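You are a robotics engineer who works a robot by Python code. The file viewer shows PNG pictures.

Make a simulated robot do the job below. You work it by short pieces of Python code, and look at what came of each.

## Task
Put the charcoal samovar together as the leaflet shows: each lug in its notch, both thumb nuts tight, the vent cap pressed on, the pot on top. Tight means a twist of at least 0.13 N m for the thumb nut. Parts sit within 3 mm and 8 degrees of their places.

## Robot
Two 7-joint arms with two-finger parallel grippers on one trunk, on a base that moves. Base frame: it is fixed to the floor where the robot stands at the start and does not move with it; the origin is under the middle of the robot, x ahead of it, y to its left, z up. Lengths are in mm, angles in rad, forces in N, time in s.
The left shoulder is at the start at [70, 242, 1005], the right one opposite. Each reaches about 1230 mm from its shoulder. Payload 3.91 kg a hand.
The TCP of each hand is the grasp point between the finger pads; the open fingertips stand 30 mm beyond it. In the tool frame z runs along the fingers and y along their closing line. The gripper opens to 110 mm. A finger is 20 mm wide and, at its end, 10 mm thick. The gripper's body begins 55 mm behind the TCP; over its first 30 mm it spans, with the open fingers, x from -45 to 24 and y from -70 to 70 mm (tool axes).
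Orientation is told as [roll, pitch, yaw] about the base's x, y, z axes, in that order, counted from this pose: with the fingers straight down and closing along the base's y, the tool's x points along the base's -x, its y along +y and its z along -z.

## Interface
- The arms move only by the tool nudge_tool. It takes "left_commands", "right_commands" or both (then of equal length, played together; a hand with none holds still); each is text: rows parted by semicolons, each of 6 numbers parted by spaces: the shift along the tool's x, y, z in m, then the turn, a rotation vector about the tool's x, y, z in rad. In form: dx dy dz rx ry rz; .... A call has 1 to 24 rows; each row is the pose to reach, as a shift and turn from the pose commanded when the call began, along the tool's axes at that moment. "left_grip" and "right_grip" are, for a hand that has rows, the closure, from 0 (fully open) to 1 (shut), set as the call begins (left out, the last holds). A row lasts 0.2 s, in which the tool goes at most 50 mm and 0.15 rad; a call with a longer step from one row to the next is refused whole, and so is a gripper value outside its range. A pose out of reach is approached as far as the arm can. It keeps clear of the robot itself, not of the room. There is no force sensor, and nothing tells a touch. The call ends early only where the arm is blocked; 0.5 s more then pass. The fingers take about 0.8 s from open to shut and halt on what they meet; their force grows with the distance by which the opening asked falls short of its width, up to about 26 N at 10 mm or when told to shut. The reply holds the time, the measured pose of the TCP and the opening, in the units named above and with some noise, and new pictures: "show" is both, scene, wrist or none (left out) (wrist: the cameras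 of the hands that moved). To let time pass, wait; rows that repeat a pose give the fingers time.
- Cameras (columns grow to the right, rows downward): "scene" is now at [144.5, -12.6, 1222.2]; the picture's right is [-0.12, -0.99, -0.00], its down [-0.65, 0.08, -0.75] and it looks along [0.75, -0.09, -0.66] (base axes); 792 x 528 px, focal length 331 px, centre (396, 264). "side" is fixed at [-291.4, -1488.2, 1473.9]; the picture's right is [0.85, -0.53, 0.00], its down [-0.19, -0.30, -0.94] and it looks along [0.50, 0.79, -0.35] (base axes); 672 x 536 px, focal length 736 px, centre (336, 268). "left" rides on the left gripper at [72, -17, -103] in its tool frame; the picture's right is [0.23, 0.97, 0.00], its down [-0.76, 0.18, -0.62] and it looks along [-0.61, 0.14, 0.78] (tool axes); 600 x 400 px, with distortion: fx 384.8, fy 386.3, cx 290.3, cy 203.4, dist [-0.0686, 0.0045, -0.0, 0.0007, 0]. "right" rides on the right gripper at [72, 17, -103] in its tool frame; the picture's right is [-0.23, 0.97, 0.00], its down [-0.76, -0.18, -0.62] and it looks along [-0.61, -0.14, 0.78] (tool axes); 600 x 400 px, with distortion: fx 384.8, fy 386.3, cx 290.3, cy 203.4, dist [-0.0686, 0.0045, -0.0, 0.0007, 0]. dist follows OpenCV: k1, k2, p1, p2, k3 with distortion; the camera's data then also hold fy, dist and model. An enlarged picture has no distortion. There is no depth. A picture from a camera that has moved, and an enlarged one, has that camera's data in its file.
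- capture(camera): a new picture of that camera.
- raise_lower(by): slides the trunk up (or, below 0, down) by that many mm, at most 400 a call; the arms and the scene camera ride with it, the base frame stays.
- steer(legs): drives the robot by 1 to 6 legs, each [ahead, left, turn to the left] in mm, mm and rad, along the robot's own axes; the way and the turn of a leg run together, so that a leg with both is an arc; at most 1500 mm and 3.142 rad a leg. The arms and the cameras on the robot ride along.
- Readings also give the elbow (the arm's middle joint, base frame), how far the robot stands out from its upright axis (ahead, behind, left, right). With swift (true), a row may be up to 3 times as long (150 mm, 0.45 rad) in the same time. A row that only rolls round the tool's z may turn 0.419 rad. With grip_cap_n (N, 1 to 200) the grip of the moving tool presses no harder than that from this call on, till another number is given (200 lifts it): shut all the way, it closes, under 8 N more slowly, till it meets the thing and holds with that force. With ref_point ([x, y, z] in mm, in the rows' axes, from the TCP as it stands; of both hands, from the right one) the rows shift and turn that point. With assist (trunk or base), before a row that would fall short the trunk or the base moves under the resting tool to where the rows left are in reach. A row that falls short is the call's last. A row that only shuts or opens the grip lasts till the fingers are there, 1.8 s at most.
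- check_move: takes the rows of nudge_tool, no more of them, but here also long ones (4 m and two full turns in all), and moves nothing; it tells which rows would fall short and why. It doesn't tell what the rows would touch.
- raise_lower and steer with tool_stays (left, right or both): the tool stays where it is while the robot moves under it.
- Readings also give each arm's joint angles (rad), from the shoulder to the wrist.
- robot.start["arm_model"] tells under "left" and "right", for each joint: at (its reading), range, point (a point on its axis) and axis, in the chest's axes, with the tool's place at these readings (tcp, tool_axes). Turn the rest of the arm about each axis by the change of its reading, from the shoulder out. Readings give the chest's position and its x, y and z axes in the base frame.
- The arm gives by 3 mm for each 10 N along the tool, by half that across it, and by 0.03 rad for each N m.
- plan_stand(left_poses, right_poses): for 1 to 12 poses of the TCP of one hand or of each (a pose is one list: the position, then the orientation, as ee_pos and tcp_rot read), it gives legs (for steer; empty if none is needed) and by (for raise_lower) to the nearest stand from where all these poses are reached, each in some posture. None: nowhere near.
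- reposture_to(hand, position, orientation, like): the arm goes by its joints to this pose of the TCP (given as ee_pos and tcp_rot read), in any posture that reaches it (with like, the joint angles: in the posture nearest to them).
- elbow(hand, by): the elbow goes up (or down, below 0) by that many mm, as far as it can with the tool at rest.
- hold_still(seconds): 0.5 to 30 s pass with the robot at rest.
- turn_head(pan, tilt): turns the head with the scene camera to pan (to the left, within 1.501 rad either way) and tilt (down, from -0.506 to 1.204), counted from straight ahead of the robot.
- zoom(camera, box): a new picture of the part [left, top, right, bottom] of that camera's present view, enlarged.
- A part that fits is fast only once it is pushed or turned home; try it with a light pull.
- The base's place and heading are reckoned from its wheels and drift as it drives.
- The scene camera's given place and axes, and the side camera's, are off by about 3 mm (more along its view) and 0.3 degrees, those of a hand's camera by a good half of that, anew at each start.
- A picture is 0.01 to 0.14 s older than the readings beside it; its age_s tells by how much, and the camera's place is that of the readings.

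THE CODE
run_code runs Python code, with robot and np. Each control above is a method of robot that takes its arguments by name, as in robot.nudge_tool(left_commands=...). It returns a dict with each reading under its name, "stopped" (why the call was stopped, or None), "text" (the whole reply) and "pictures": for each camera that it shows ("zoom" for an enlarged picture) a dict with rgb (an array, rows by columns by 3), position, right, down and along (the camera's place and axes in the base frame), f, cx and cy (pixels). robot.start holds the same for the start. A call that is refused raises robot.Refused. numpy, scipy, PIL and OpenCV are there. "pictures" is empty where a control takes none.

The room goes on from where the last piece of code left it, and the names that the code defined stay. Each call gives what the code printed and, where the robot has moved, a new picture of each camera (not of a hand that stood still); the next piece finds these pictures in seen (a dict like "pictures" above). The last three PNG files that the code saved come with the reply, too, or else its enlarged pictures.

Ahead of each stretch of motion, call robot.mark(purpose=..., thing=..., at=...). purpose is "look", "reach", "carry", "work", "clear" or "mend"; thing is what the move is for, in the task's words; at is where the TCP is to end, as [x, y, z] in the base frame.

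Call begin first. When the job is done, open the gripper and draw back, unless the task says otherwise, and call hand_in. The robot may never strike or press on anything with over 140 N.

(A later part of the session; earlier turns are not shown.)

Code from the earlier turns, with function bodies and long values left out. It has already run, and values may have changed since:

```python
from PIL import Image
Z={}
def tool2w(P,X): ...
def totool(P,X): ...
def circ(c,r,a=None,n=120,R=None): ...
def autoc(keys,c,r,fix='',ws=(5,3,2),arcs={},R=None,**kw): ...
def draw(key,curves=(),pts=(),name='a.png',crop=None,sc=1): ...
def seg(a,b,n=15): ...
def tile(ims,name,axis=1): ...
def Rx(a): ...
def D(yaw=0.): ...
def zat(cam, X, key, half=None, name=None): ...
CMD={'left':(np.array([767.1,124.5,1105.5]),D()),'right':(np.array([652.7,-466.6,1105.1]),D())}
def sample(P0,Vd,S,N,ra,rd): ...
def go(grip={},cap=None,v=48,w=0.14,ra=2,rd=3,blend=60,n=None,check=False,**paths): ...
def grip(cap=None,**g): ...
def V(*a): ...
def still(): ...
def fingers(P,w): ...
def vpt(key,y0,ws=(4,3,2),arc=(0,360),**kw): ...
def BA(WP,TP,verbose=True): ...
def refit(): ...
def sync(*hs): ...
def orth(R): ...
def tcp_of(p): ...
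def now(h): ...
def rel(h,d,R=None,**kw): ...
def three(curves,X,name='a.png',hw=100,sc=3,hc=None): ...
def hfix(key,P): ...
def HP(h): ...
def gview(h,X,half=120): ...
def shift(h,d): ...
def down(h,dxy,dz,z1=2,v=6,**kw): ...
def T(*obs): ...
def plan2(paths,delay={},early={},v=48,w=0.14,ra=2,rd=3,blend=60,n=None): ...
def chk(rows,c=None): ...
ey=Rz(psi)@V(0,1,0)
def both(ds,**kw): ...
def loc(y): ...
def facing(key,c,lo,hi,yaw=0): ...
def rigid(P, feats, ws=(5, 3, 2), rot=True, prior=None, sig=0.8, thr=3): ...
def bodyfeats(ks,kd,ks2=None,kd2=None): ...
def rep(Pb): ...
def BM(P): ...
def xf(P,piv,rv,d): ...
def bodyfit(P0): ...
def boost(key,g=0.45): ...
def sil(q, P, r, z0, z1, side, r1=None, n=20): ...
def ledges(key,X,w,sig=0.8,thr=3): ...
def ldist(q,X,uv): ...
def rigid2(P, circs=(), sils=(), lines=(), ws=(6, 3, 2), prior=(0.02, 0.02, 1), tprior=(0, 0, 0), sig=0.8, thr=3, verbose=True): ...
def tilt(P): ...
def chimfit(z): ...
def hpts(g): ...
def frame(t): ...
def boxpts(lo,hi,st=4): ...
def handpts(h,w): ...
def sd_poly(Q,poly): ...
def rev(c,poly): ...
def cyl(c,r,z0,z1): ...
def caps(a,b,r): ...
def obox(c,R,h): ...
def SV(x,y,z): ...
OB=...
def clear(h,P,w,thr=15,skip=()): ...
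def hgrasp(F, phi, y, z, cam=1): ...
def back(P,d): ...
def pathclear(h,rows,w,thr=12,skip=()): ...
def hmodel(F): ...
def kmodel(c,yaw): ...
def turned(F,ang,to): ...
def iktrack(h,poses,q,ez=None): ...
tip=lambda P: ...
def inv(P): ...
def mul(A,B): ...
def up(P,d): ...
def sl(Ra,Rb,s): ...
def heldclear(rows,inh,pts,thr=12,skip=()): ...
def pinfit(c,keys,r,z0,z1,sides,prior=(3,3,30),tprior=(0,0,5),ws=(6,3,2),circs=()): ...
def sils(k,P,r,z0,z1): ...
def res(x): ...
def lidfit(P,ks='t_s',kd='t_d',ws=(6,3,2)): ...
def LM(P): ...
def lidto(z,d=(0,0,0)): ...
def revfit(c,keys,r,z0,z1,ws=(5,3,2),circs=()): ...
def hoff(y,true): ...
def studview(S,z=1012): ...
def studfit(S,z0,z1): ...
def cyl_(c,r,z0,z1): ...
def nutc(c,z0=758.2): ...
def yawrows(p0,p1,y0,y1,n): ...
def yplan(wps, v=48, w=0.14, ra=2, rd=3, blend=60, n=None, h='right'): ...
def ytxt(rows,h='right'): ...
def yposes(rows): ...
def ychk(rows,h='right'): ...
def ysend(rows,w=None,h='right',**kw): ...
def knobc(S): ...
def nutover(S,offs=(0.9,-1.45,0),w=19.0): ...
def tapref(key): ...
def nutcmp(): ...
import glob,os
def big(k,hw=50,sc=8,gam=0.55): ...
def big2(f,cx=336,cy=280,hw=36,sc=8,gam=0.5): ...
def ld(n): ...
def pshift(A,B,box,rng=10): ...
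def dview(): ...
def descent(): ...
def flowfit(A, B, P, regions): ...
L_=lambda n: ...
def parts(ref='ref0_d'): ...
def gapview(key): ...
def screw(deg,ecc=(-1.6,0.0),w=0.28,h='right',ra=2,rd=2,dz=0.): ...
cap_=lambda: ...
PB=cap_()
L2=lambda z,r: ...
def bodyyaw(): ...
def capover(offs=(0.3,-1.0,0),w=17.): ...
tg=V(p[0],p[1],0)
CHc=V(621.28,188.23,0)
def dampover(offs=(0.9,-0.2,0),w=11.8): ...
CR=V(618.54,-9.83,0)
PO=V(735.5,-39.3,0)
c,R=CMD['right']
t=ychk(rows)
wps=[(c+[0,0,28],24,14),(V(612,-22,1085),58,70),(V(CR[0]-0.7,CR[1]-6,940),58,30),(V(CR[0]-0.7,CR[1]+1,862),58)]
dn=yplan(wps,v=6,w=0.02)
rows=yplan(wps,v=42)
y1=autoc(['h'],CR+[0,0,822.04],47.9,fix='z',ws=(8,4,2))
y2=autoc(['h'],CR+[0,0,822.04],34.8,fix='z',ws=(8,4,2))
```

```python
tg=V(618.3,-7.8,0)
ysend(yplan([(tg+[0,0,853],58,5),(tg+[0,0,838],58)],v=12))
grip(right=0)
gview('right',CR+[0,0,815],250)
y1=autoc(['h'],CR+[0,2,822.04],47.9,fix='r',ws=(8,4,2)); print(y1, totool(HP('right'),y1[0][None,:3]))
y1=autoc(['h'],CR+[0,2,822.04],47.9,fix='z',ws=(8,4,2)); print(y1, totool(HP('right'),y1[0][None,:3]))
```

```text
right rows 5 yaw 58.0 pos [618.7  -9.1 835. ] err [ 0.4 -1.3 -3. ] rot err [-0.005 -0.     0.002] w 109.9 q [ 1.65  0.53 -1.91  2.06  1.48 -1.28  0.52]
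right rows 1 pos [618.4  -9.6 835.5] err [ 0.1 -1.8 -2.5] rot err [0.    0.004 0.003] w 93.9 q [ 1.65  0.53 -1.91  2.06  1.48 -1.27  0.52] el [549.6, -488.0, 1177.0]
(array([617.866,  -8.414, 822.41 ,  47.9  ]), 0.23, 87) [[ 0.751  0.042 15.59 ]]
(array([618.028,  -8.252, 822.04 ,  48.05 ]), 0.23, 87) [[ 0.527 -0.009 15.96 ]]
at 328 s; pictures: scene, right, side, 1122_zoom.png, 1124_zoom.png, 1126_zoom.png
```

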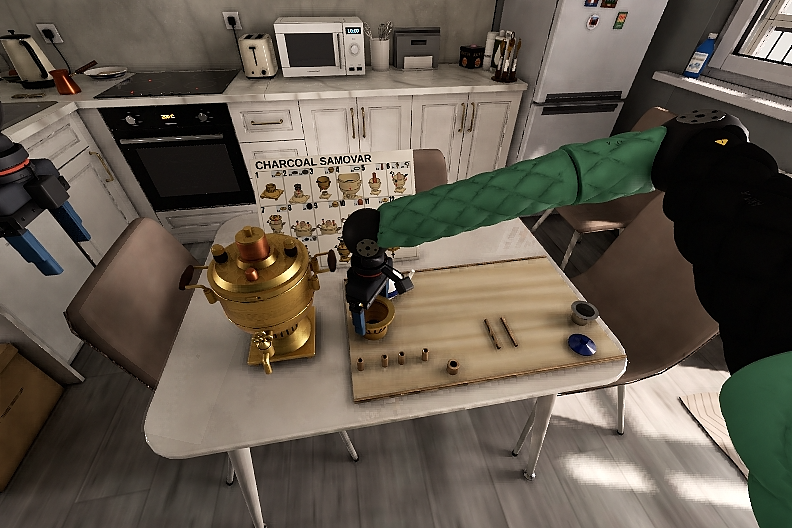

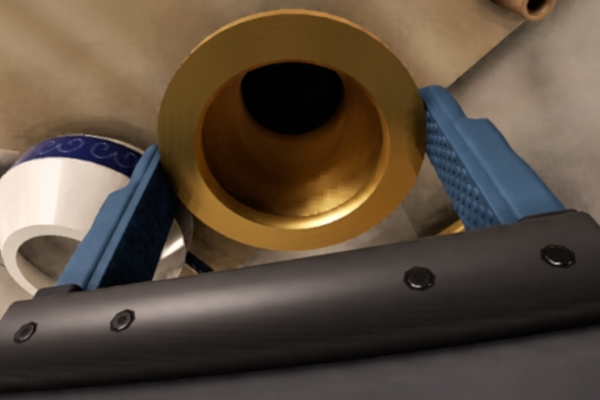

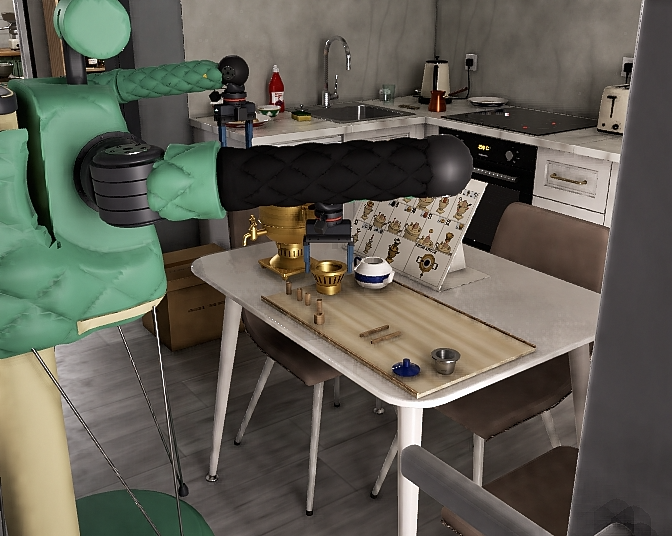

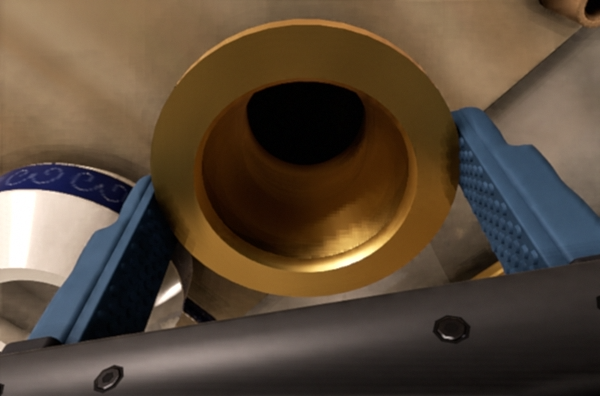

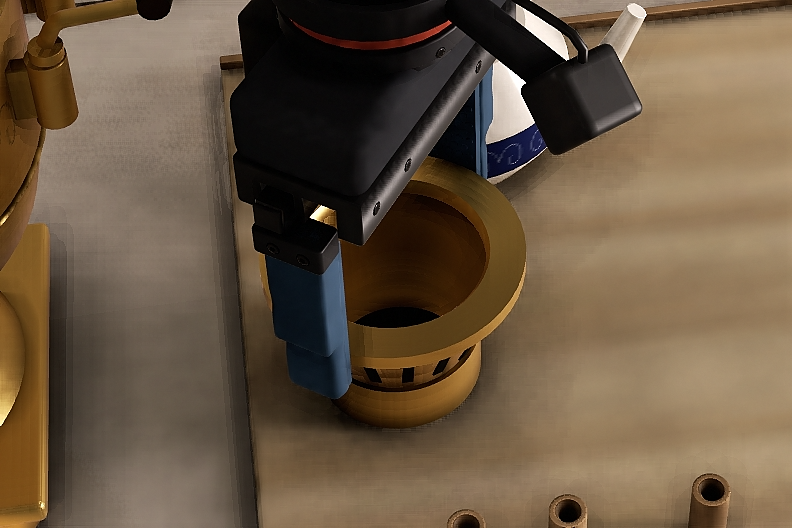

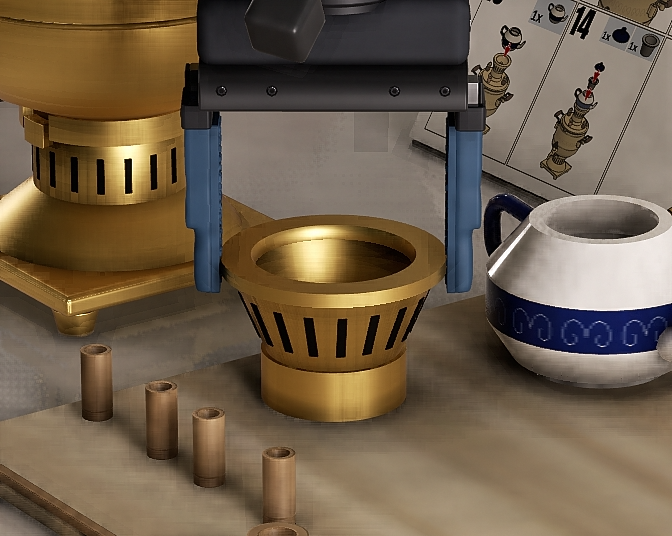

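```python
CRt=V(0.6,0,15.9); c,R=CMD['right']; crOB=OB.pop('crown')
e=R@(CRt*[1,1,0]); tgt=V(CHc[0]-e[0]-0.7,CHc[1]-e[1]+1.0,1121.); print(tgt)
wps=[(c+[-3,-7,70],58,30),(V(616,-14,1150),58,70),(tgt+[0,0,29],58,14),(tgt,58)]
dn=yplan(wps,v=6,w=0.02); print(pathclear('right',yposes(dn),94,thr=20))
hp=np.vstack([circ(V(0,0,CRt[2]+z),r,n=40) for z,r in ((0,48),(6,48),(25,38),(42,31),(63.8,31))])
best={}
for P in yposes(dn):
    X=tool2w(P,hp)
    for on,f in OB.items():
        d=f(X).min()
        if d<15 and on not in('board','table'): best[on]=min(best.get(on,99),round(float(d),1))
print(best)
rows=yplan(wps,v=42,rd=4); t=ychk(rows); print(len(rows),t[:300])
def crownover(offs=(0.7,-1.0,0),w=93.9,zc=1030):
    gview('right',CHc+[0,0,zc],250); zat('scene',CHc+[0,0,zc+15],'t_s',75)
    P=(CMD['right'][0]+np.array(offs),CMD['right'][1]); hfix('h',P); ct=tool2w(P,CRt[None])[0]; print('crown top model',ct)
    cur=[np.vstack([circ(ct,47.9,n=90),circ(ct,34.8,n=70),circ(ct-[0,0,63.8],31,n=70)]),np.vstack([circ(CHc+[0,0,1037.5],23.1,n=60),circ(CHc+[0,0,1051.5],6.5,n=24),circ(CHc+[0,0,1000.9],30.9,n=60)]),fingers(P,w)]
    tile([draw('h',cur,name=None,sc=1.6),draw('t_s',cur,name=None,sc=1.6,crop=[130,20,680,520]),draw('t_d',cur,name=None,sc=3,crop=[180,150,500,370])],'a.png',0)
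if 'every row is in reach' in t and len(rows)<=24:
    robot.mark(purpose='carry',thing='crown',at=[float(tgt[0]),float(tgt[1]),1080.7])
    ysend(rows); crownover()
```

```text
[ 620.898  189.739 1121.   ]
{('f-', 'pot'): (12.4, 0), ('body', 'hR'): (13.7, 2)}
{'damper': 7.3, 'chim': 8.7}
15 every row is in reach
right rows 15 yaw 58.0 pos [ 620.8  188.3 1119.3] err [-0.1 -1.4 -1.7] rot err [0.    0.004 0.003] w 93.9 q [ 1.93  0.2  -1.65  1.8   1.91 -1.49  0.55]
crown top model [ 621.28  188.23 1105.1 ]
at 331 s; pictures: scene, right, side
```

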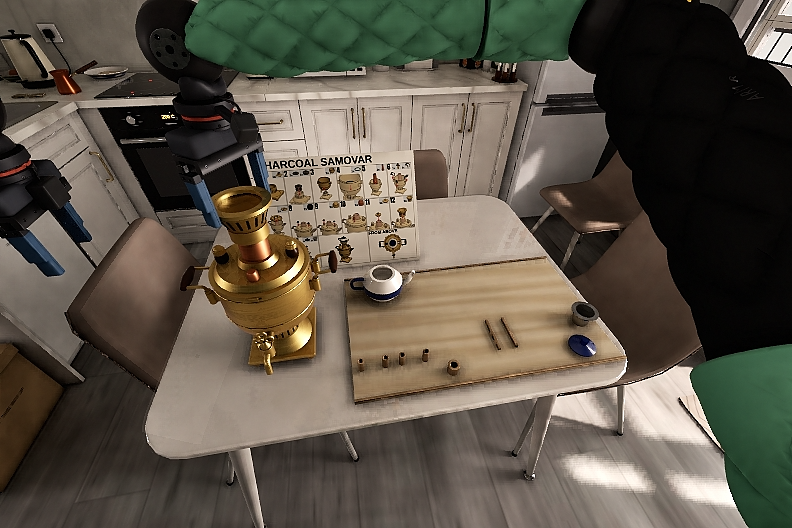

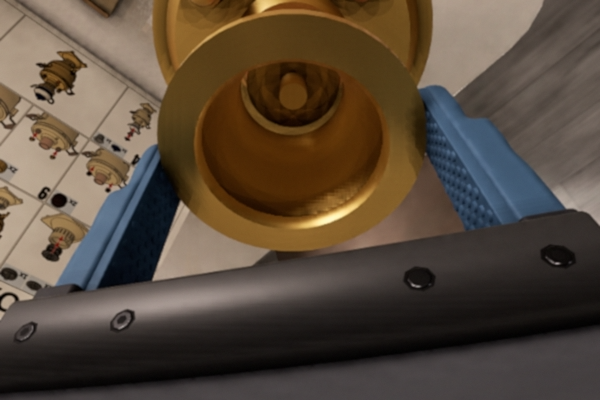

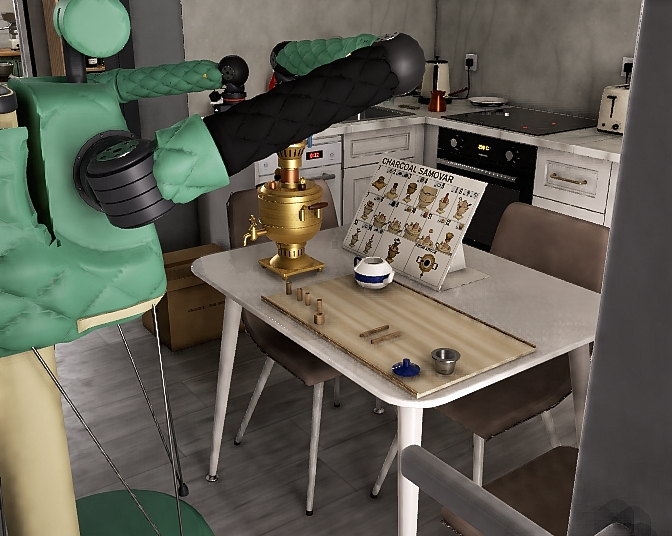

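View /workdir/runs/start0/a.png

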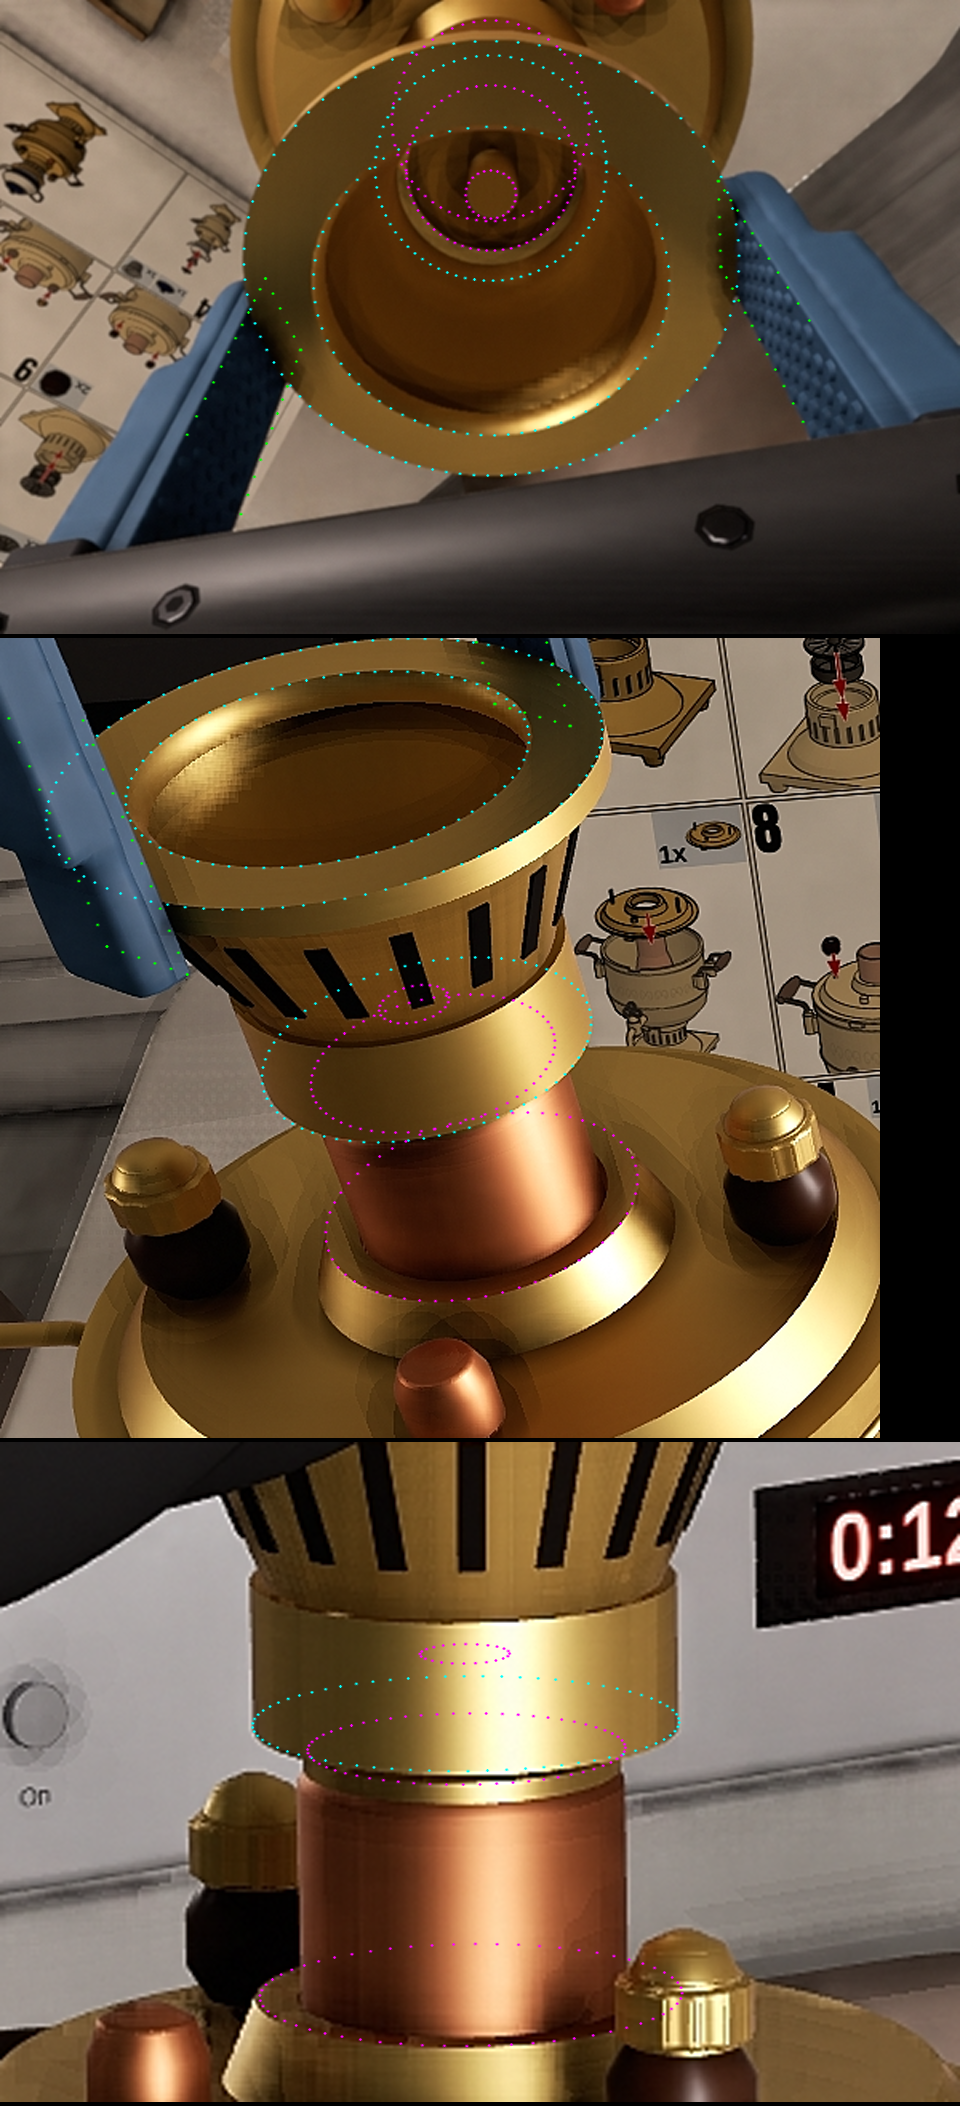

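```python
c,R=CMD['right']; zat('side',SV(0,0,870),'ref2_d',90)
ysend(yplan([(c+[-0.15,0.1,-2],58,1),(c+[-0.15,0.1,-40.4],58)],v=7))
crownover((0.85,-1.1,0),zc=1020); parts('ref2_d'); os.replace('a.png','b.png')
```

```text
right rows 8 yaw 58.0 pos [ 620.7  188.9 1080.4] err [-0.  -0.9 -0.2] rot err [0.    0.004 0.003] w 93.9 q [ 1.9   0.2  -1.68  1.82  1.87 -1.45  0.57]
crown top model [ 621.28  188.23 1064.7 ]
{'tap': [0.0, 0.0], 'baseL': [0.0, 0.0], 'baseF': [0.0, 0.0], 'handleR': [0.0, 0.0], 'lidlug': [0.0, 0.0], 'knobR': [0.0, 0.0], 'chim': [-7.5, -14.0], 'vent': [0.0, 0.0]}
at 333 s; pictures: scene, right, side
```

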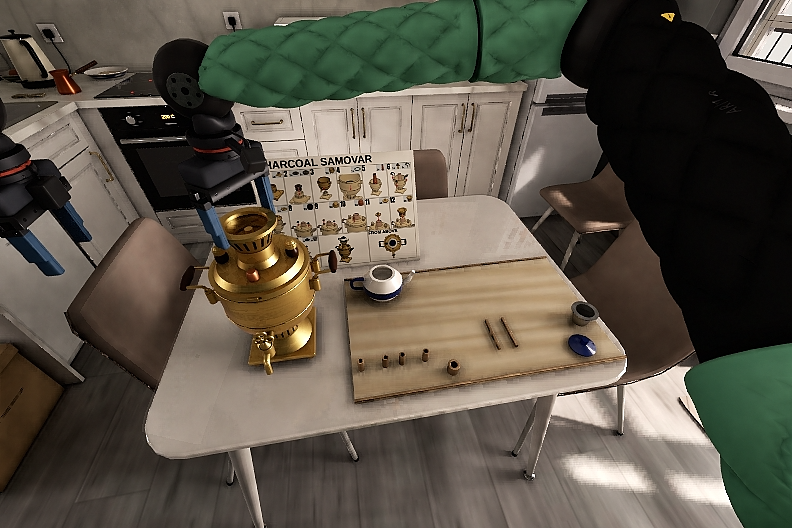

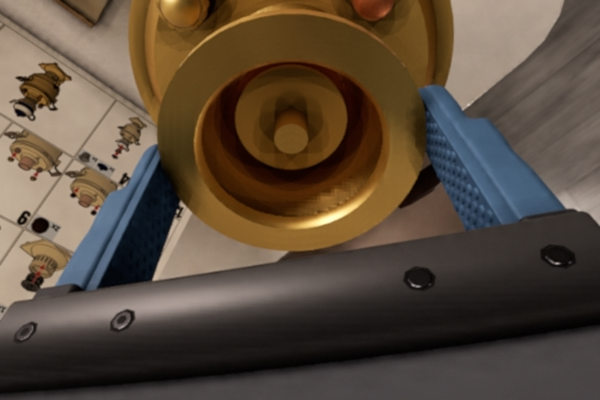

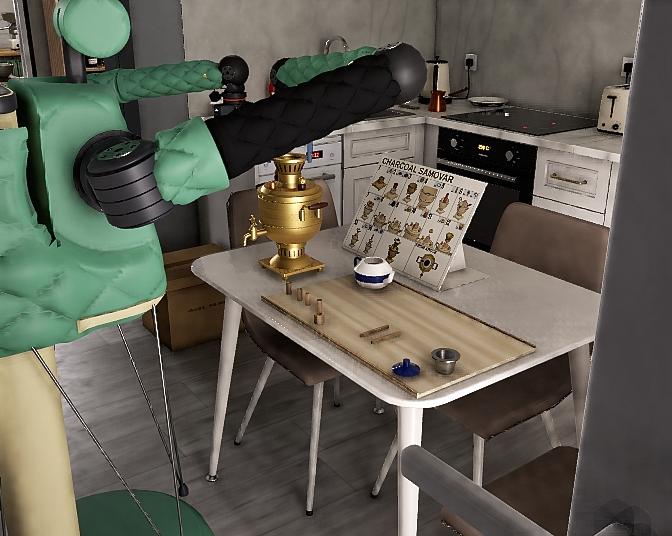

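View /workdir/runs/start0/b.png

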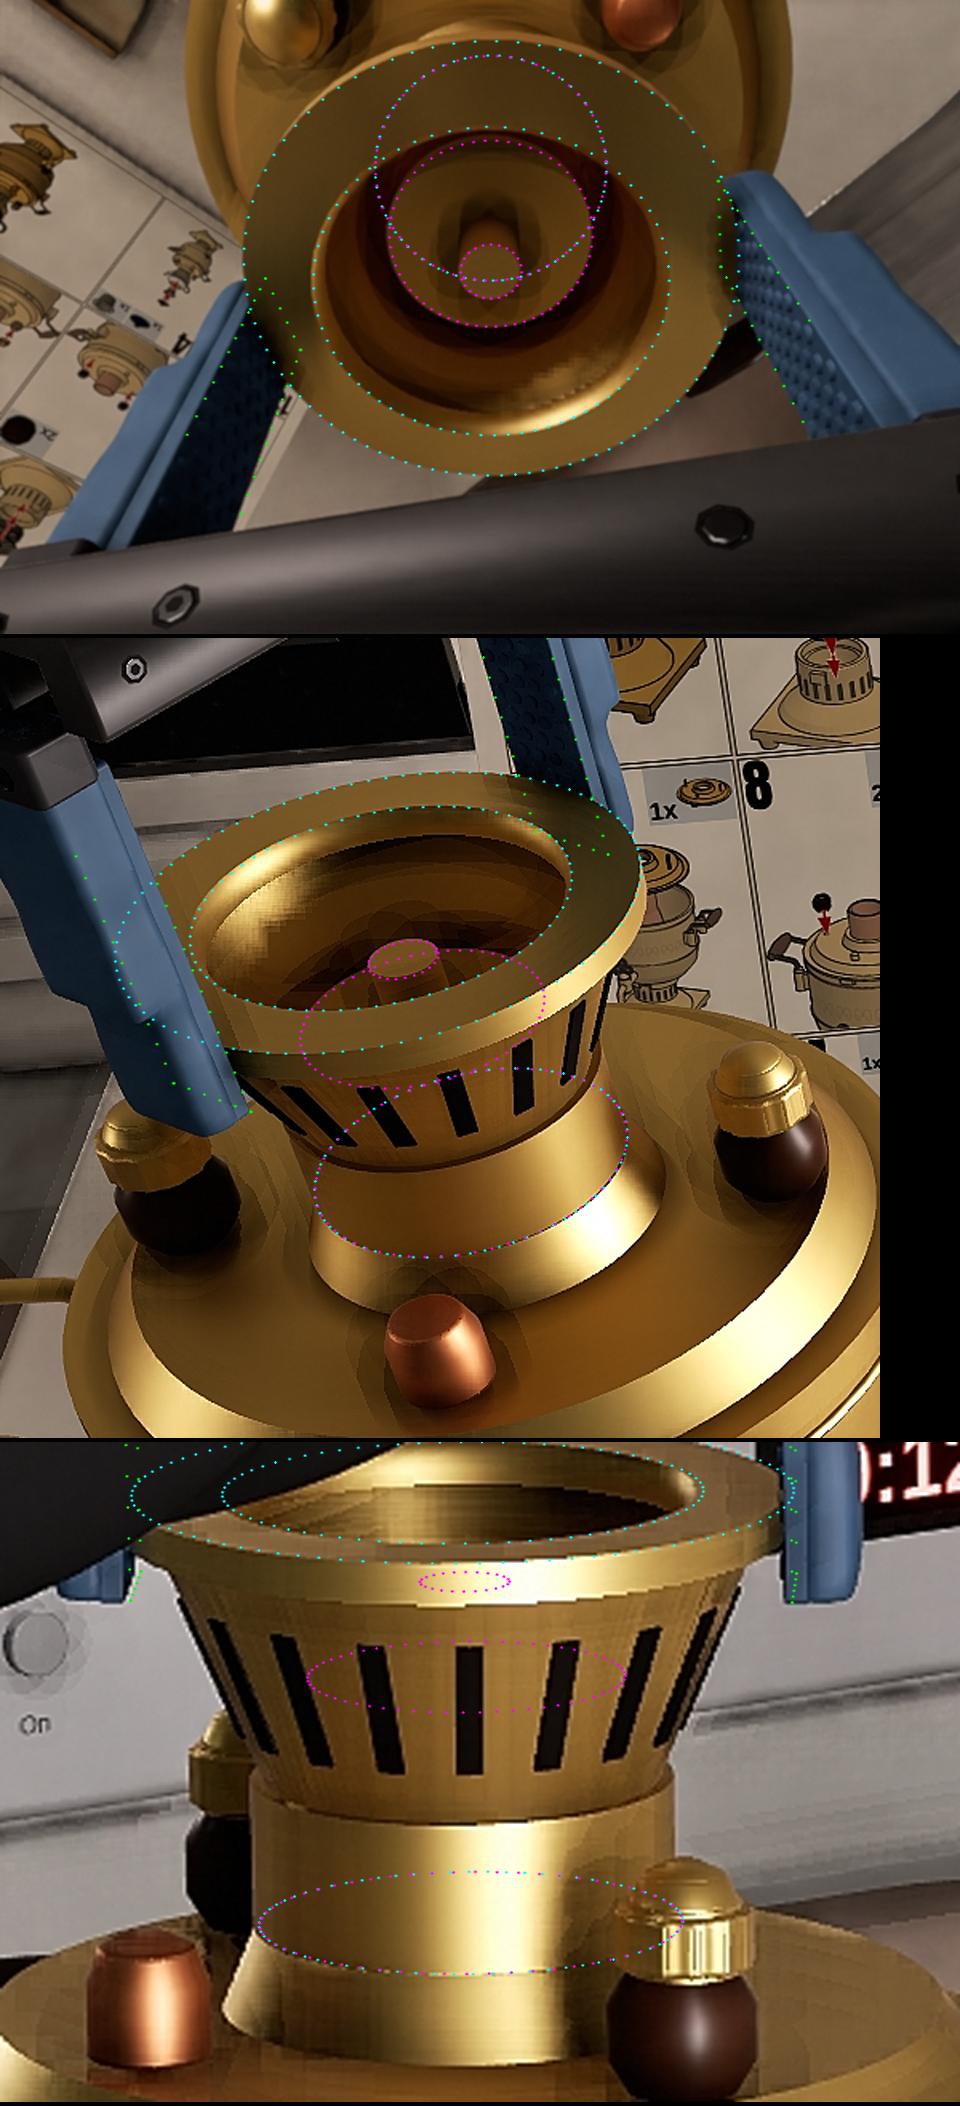

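```python
zat('side',PO+[0,0,795],'p_d'); zat('scene',PO+[0,0,800],'p_s')
prof_=[(758.2,33),(783,50),(801,50),(824.2,31)]
cur=[np.vstack([circ(PO+[0,0,z],r,n=60) for z,r in prof_]),seg(PO+[0,0,815]+90*ey,PO+[0,0,815]-95*ey,60)]
Image.fromarray(draw('p_d',cur,name=None,sc=3,crop=[170,150,510,400])).save('a.png')
Image.fromarray(draw('p_s',cur,name=None,sc=2.5,crop=[170,120,620,420])).save('c.png')
```

```text
at 333 s; pictures: a.png, c.png
```

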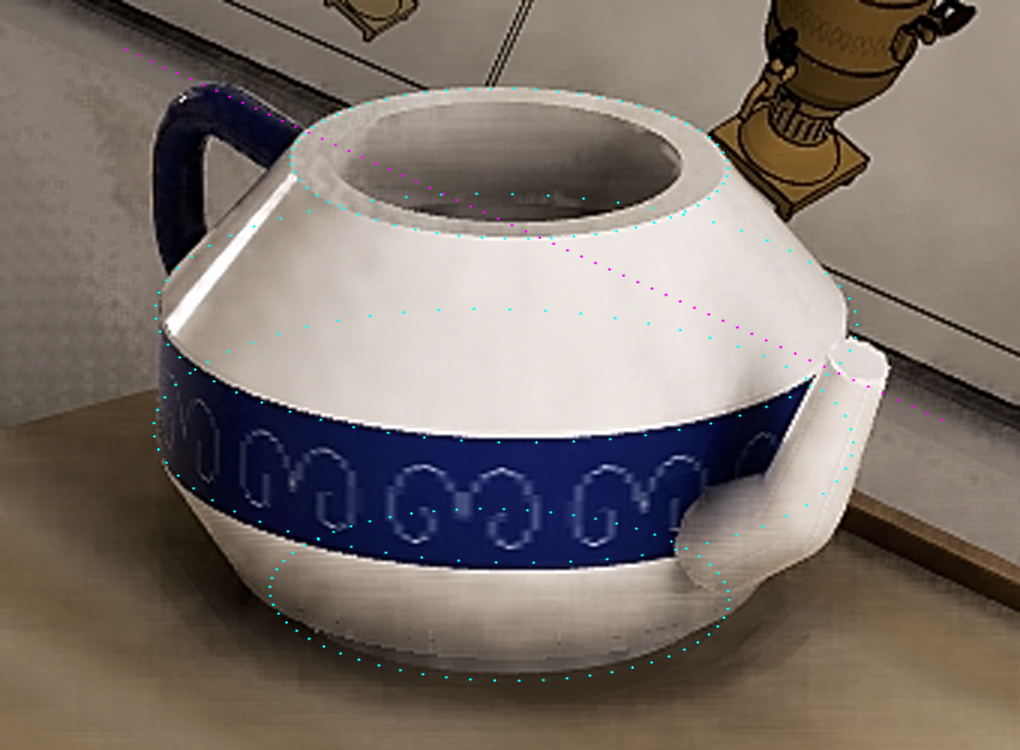

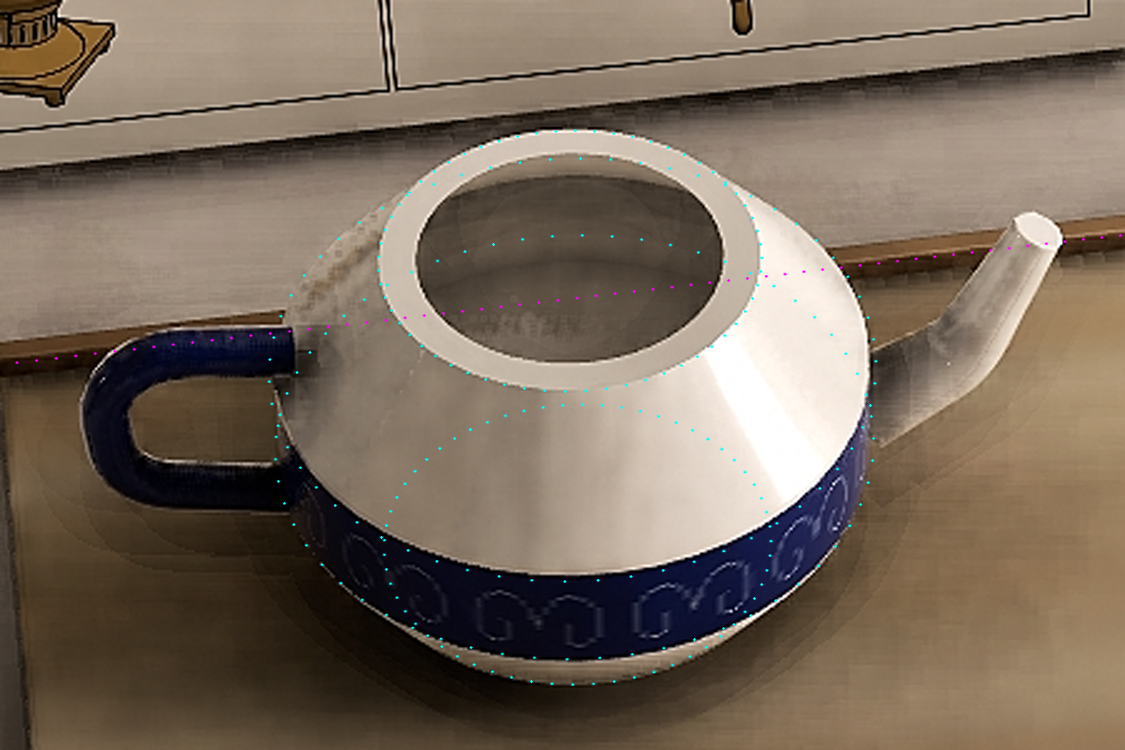

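```python
sp=T(('p_s',170+1037/2.5-0.5,120+231/2.5-0.5),('p_d',170+858/3-0.5,150+363/3-0.5)); d=PO-sp[0]; PY=np.degrees(np.arctan2(-d[0],d[1])); print('spout tip',sp,'heading',PY)
print(autoc(['p_s','p_d'],PO+[0,0,824.2],31,ws=(4,3,2)),autoc(['p_s','p_d'],PO+[0,0,824.2],25,ws=(4,3,2)))
def rev_(c,prof):
    zs,rs=np.array(prof).T; c=np.array(c,float)
    def f(X):
        r=np.linalg.norm(X[:,:2]-c[:2],axis=1); zz=np.linspace(zs[0],zs[-1],40); rr=np.interp(zz,zs,rs)
        d=np.hypot(np.maximum(r[:,None]-rr,0),X[:,2:3]-zz).min(1); ins=(X[:,2]>zs[0])&(X[:,2]<zs[-1])&(r<np.interp(X[:,2],zs,rs))
        return np.where(ins,-1,d)
    return f
OB['crown']=rev_(CHc,[(1000.9,31),(1022,31),(1058,42),(1058.5,48),(1064.8,48)]); OB['pot']=rev_(PO,[(758.2,31),(782,49.6),(802,49.6),(824.2,31)])
OB['leaflet']=lambda X: (845+0.35*(X[:,2]-750)-0.066*X[:,1]-X[:,0])*0.94
c,R=CMD['right']; yp=90+PY
print(clear('right',(PO+[0,0,809],D(np.radians(yp))),110,thr=40))
wps=[(c+[0,0,40],60,18),(V(715,-20,1095),88,80),(V(PO[0]-0.7,PO[1]+1.5,940),yp,40),(V(PO[0]-0.7,PO[1]+1.5,850),yp)]
dn=yplan(wps,v=6,w=0.02); print(pathclear('right',yposes(dn),110,thr=25))
rows=yplan(wps); t=ychk(rows); print(len(rows),t[:300])
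if 'every row is in reach' in t and len(rows)<=24 and abs(PY-3.8)<6:
    robot.mark(purpose='clear',thing='crown',at=[float(c[0]),float(c[1]),1120.])
    grip(right=110)
    robot.mark(purpose='reach',thing='teapot',at=[735.5,-39.3,809.])
    ysend(rows)
    gview('right',PO+[0,0,805],250)
```

```text
spout tip (array([ 740.333, -116.664,  818.173]), [0.2, 0.2]) heading 3.5745202153034574
(array([735.429, -39.405, 824.278,  30.954]), 0.23, 172) (array([735.359, -39.411, 824.277,  24.881]), 0.24, 174)
[(5.4, 'f+', 'pot'), (5.4, 'f-', 'pot'), (20.8, 'f+', 'board'), (20.8, 'f-', 'board'), (28.4, 'f+', 'table'), (28.4, 'f-', 'table'), (39.8, 'body', 'pot')]
{('f-', 'crown'): (5.7, 0), ('f+', 'crown'): (8.3, 0), ('f-', 'pot'): (15.2, 83), ('f+', 'pot'): (16.2, 83)}
13 every row is in reach
right rows 1 pos [ 620.   187.9 1078.7] err [-0.7 -1.9 -1.9] rot err [0.    0.004 0.003] w 110.0 q [ 1.9   0.2  -1.68  1.82  1.87 -1.45  0.57] el [579.1, -312.5, 1324.5]
right rows 13 yaw 93.6 pos [733.7 -40.1 848.3] err [-1.1 -2.3 -1.7] rot err [-0.005  0.004  0.001] w 110.0 q [ 1.63  0.55 -1.84  1.83  1.55 -1.33 -0.36]
at 337 s; pictures: scene, right, side, 1161_zoom.png, 1163_zoom.png, 1165_zoom.png
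```

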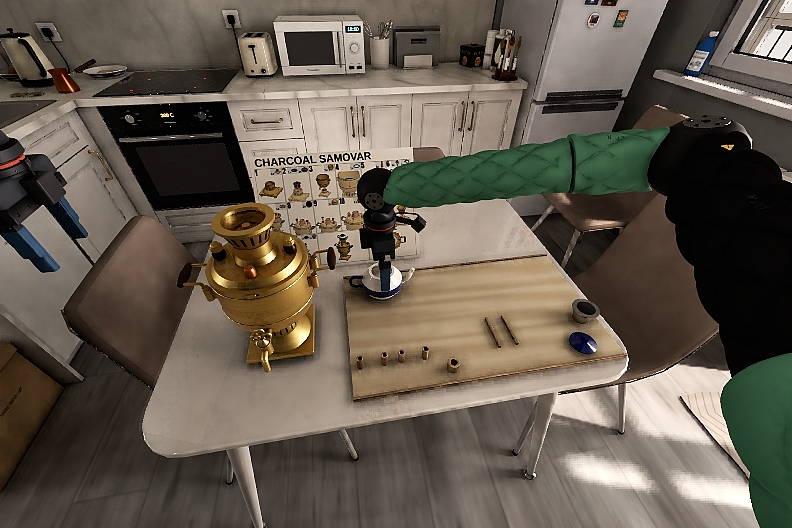

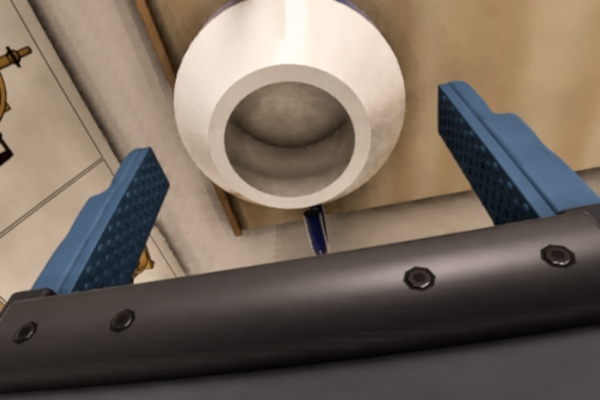

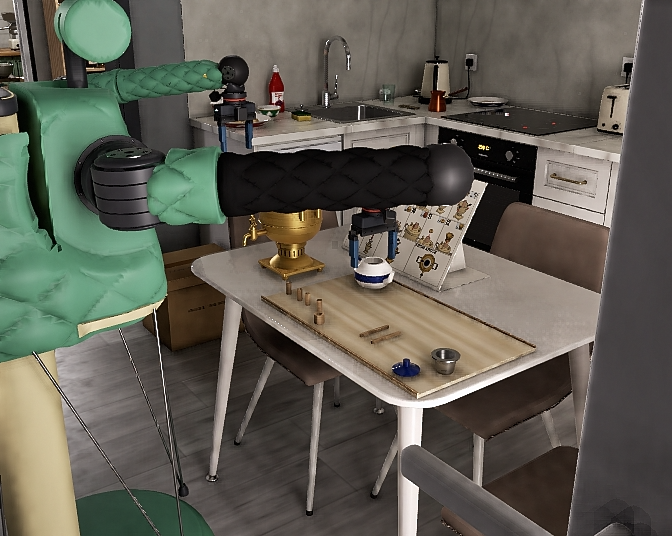

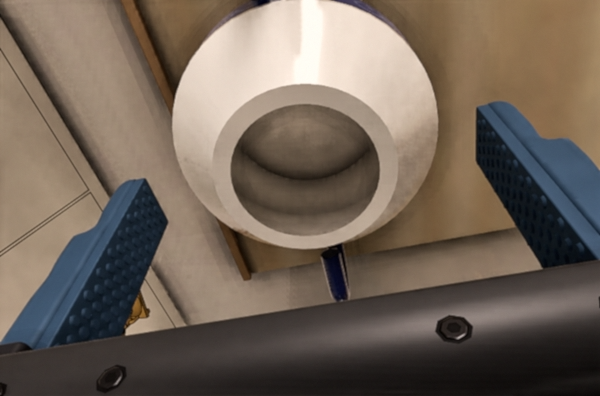

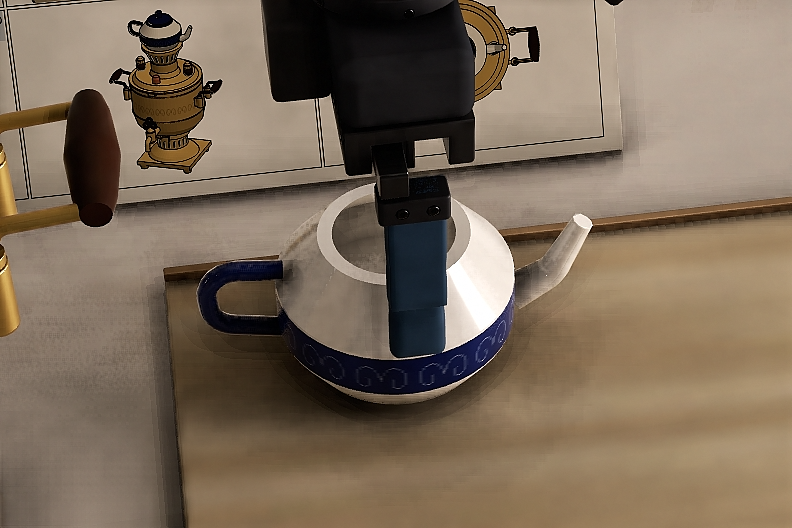

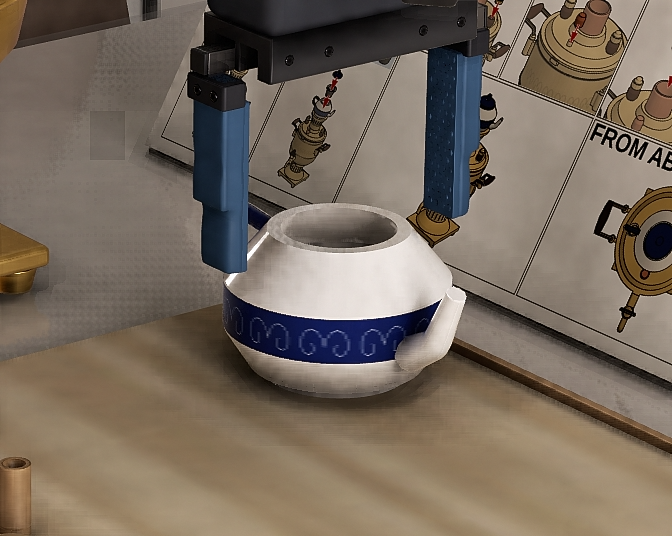

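```python
y1=autoc(['h'],PO+[0,1,824.25],24.9,fix='z',ws=(8,4,2)); y2=autoc(['h'],PO+[0,1,824.25],30.95,fix='z',ws=(8,4,2)); print(y1,y2)
tg=V(y1[0][0],y1[0][1],0); assert np.linalg.norm(tg-PO)<3.5
ysend(yplan([(tg+[0,0,832],yp,6),(tg+[0,0,808.5],yp)],v=14))
grip(right=0)
gview('right',PO+[0,0,812],280)
y1=autoc(['h'],tg+[0,0,824.25],24.9,fix='z',ws=(8,4,2)); POt=totool(HP('right'),y1[0][None,:3])[0]; print(y1,POt)
```

```text
(array([735.834, -37.669, 824.25 ,  24.962]), 0.03, 90) (array([735.853, -37.506, 824.25 ,  31.106]), 0.23, 85)
right rows 6 yaw 93.6 pos [735.  -38.9 806. ] err [-0.8 -1.2 -2.5] rot err [-0.005  0.004  0.001] w 110.0 q [ 1.58  0.54 -1.86  1.81  1.5  -1.3  -0.36]
right rows 1 pos [735.8 -38.2 806.1] err [-0.  -0.5 -2.4] rot err [-0.003  0.006  0.001] w 95.4 q [ 1.58  0.54 -1.86  1.81  1.51 -1.3  -0.36] el [555.3, -488.6, 1141.5]
(array([735.907, -37.308, 824.25 ,  25.221]), 0.07, 67) [ -0.356  -0.095 -15.75 ]
at 340 s; pictures: scene, right, side, 1170_zoom.png, 1172_zoom.png, 1174_zoom.png
```

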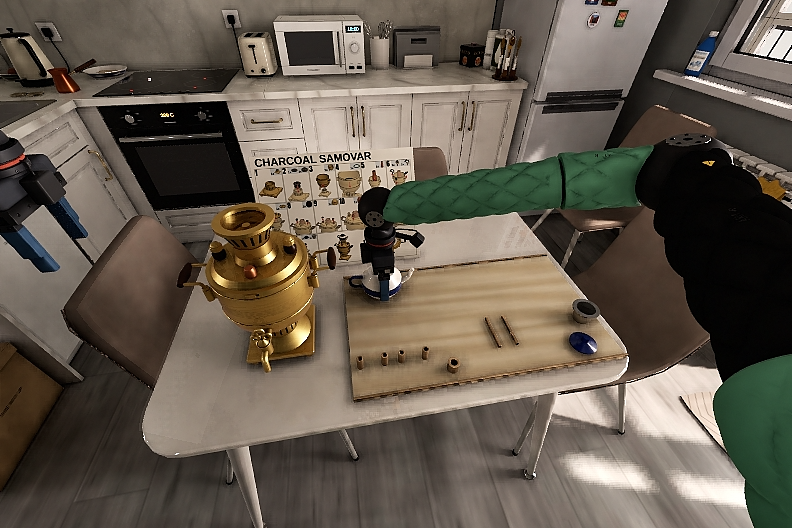

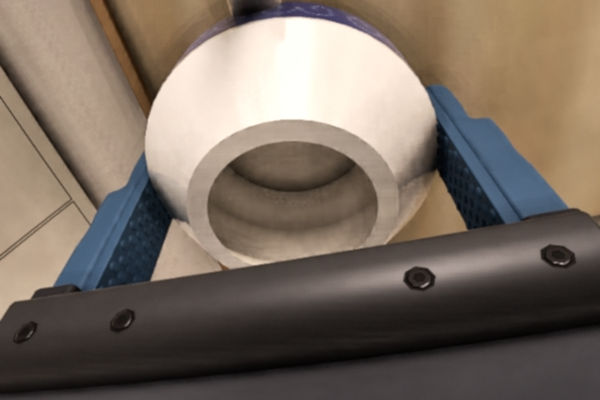

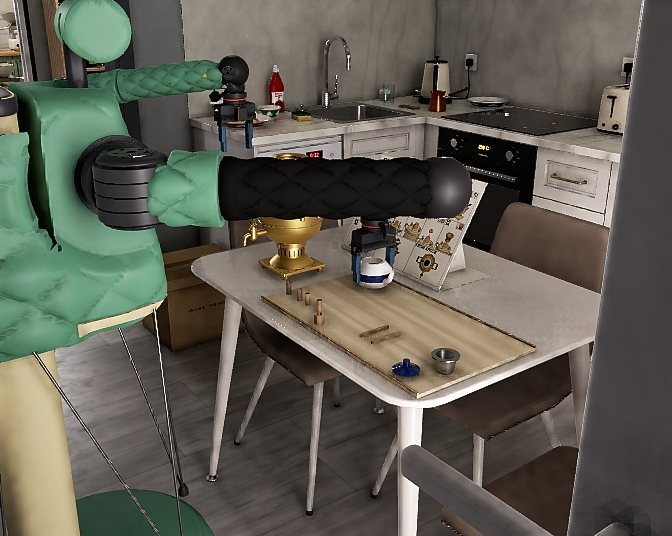

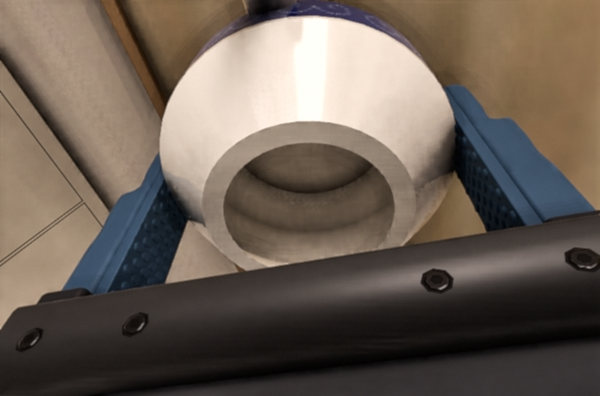

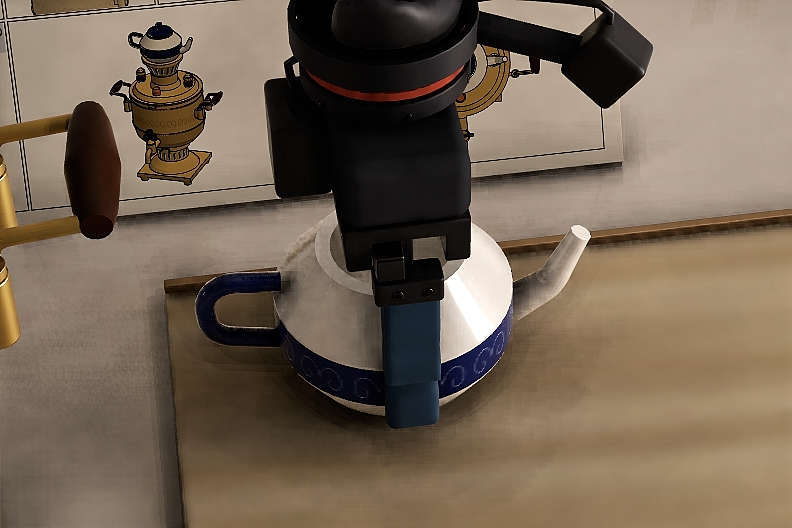

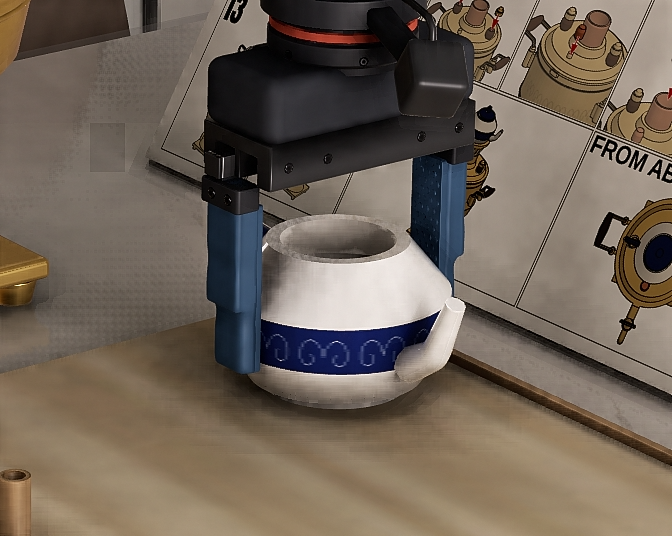

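```python
c,R=CMD['right']; Z['h0']=Z['h']; PA=cap_()
robot.mark(purpose='carry',thing='teapot',at=[621.3,188.2,1109.6])
ysend(yplan([(c+[0,0,15],yp)],v=10))
PB=cap_(); print([pshift(PA,PB,b)[0] for b in ((190,110,400,200),(220,0,370,40))])
zat('side',PO+[0,0,820],'t_d')
```

```text
right rows 4 yaw 93.6 pos [734.7 -38.3 821.4] err [-1.1 -0.6 -2.1] rot err [-0.     0.002  0.003] w 95.4 q [ 1.61  0.54 -1.86  1.82  1.53 -1.3  -0.36]
Traceback (most recent call last):
  File "code176", line 4, in <module>
    PB=cap_(); print([pshift(PA,PB,b)[0] for b in ((190,110,400,200),(220,0,370,40))])
                      ~~~~~~^^^^^^^^^
  File "code120", line 4, in pshift
    a=g(A[y0:y1,x0:x1]); b=g(B[y0-rng:y1+rng,x0-rng:x1+rng]); m=cv2.matchTemplate(b,a,cv2.TM_CCOEFF_NORMED); _,mx,_,l=cv2.minMaxLoc(m)
                           ~^^^^^^^^^^^^^^^^^^^^^^^^^^^^^^^^
  File "code120", line 3, in <lambda>
    x0,y0,x1,y1=box; g=lambda im: cv2.resize(cv2.cvtColor(im,cv2.COLOR_RGB2GRAY).astype(np.float32)**0.6,None,fx=4,fy=4,interpolation=cv2.INTER_CUBIC)
                                             ~~~~~~~~~~~~^^^^^^^^^^^^^^^^^^^^^^^
cv2.error: OpenCV(4.12.0) /io/opencv/modules/imgproc/src/color.cpp:199: error: (-215:Assertion failed) !_src.empty() in function 'cvtColor'
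at 341 s; pictures: scene, right, side
```

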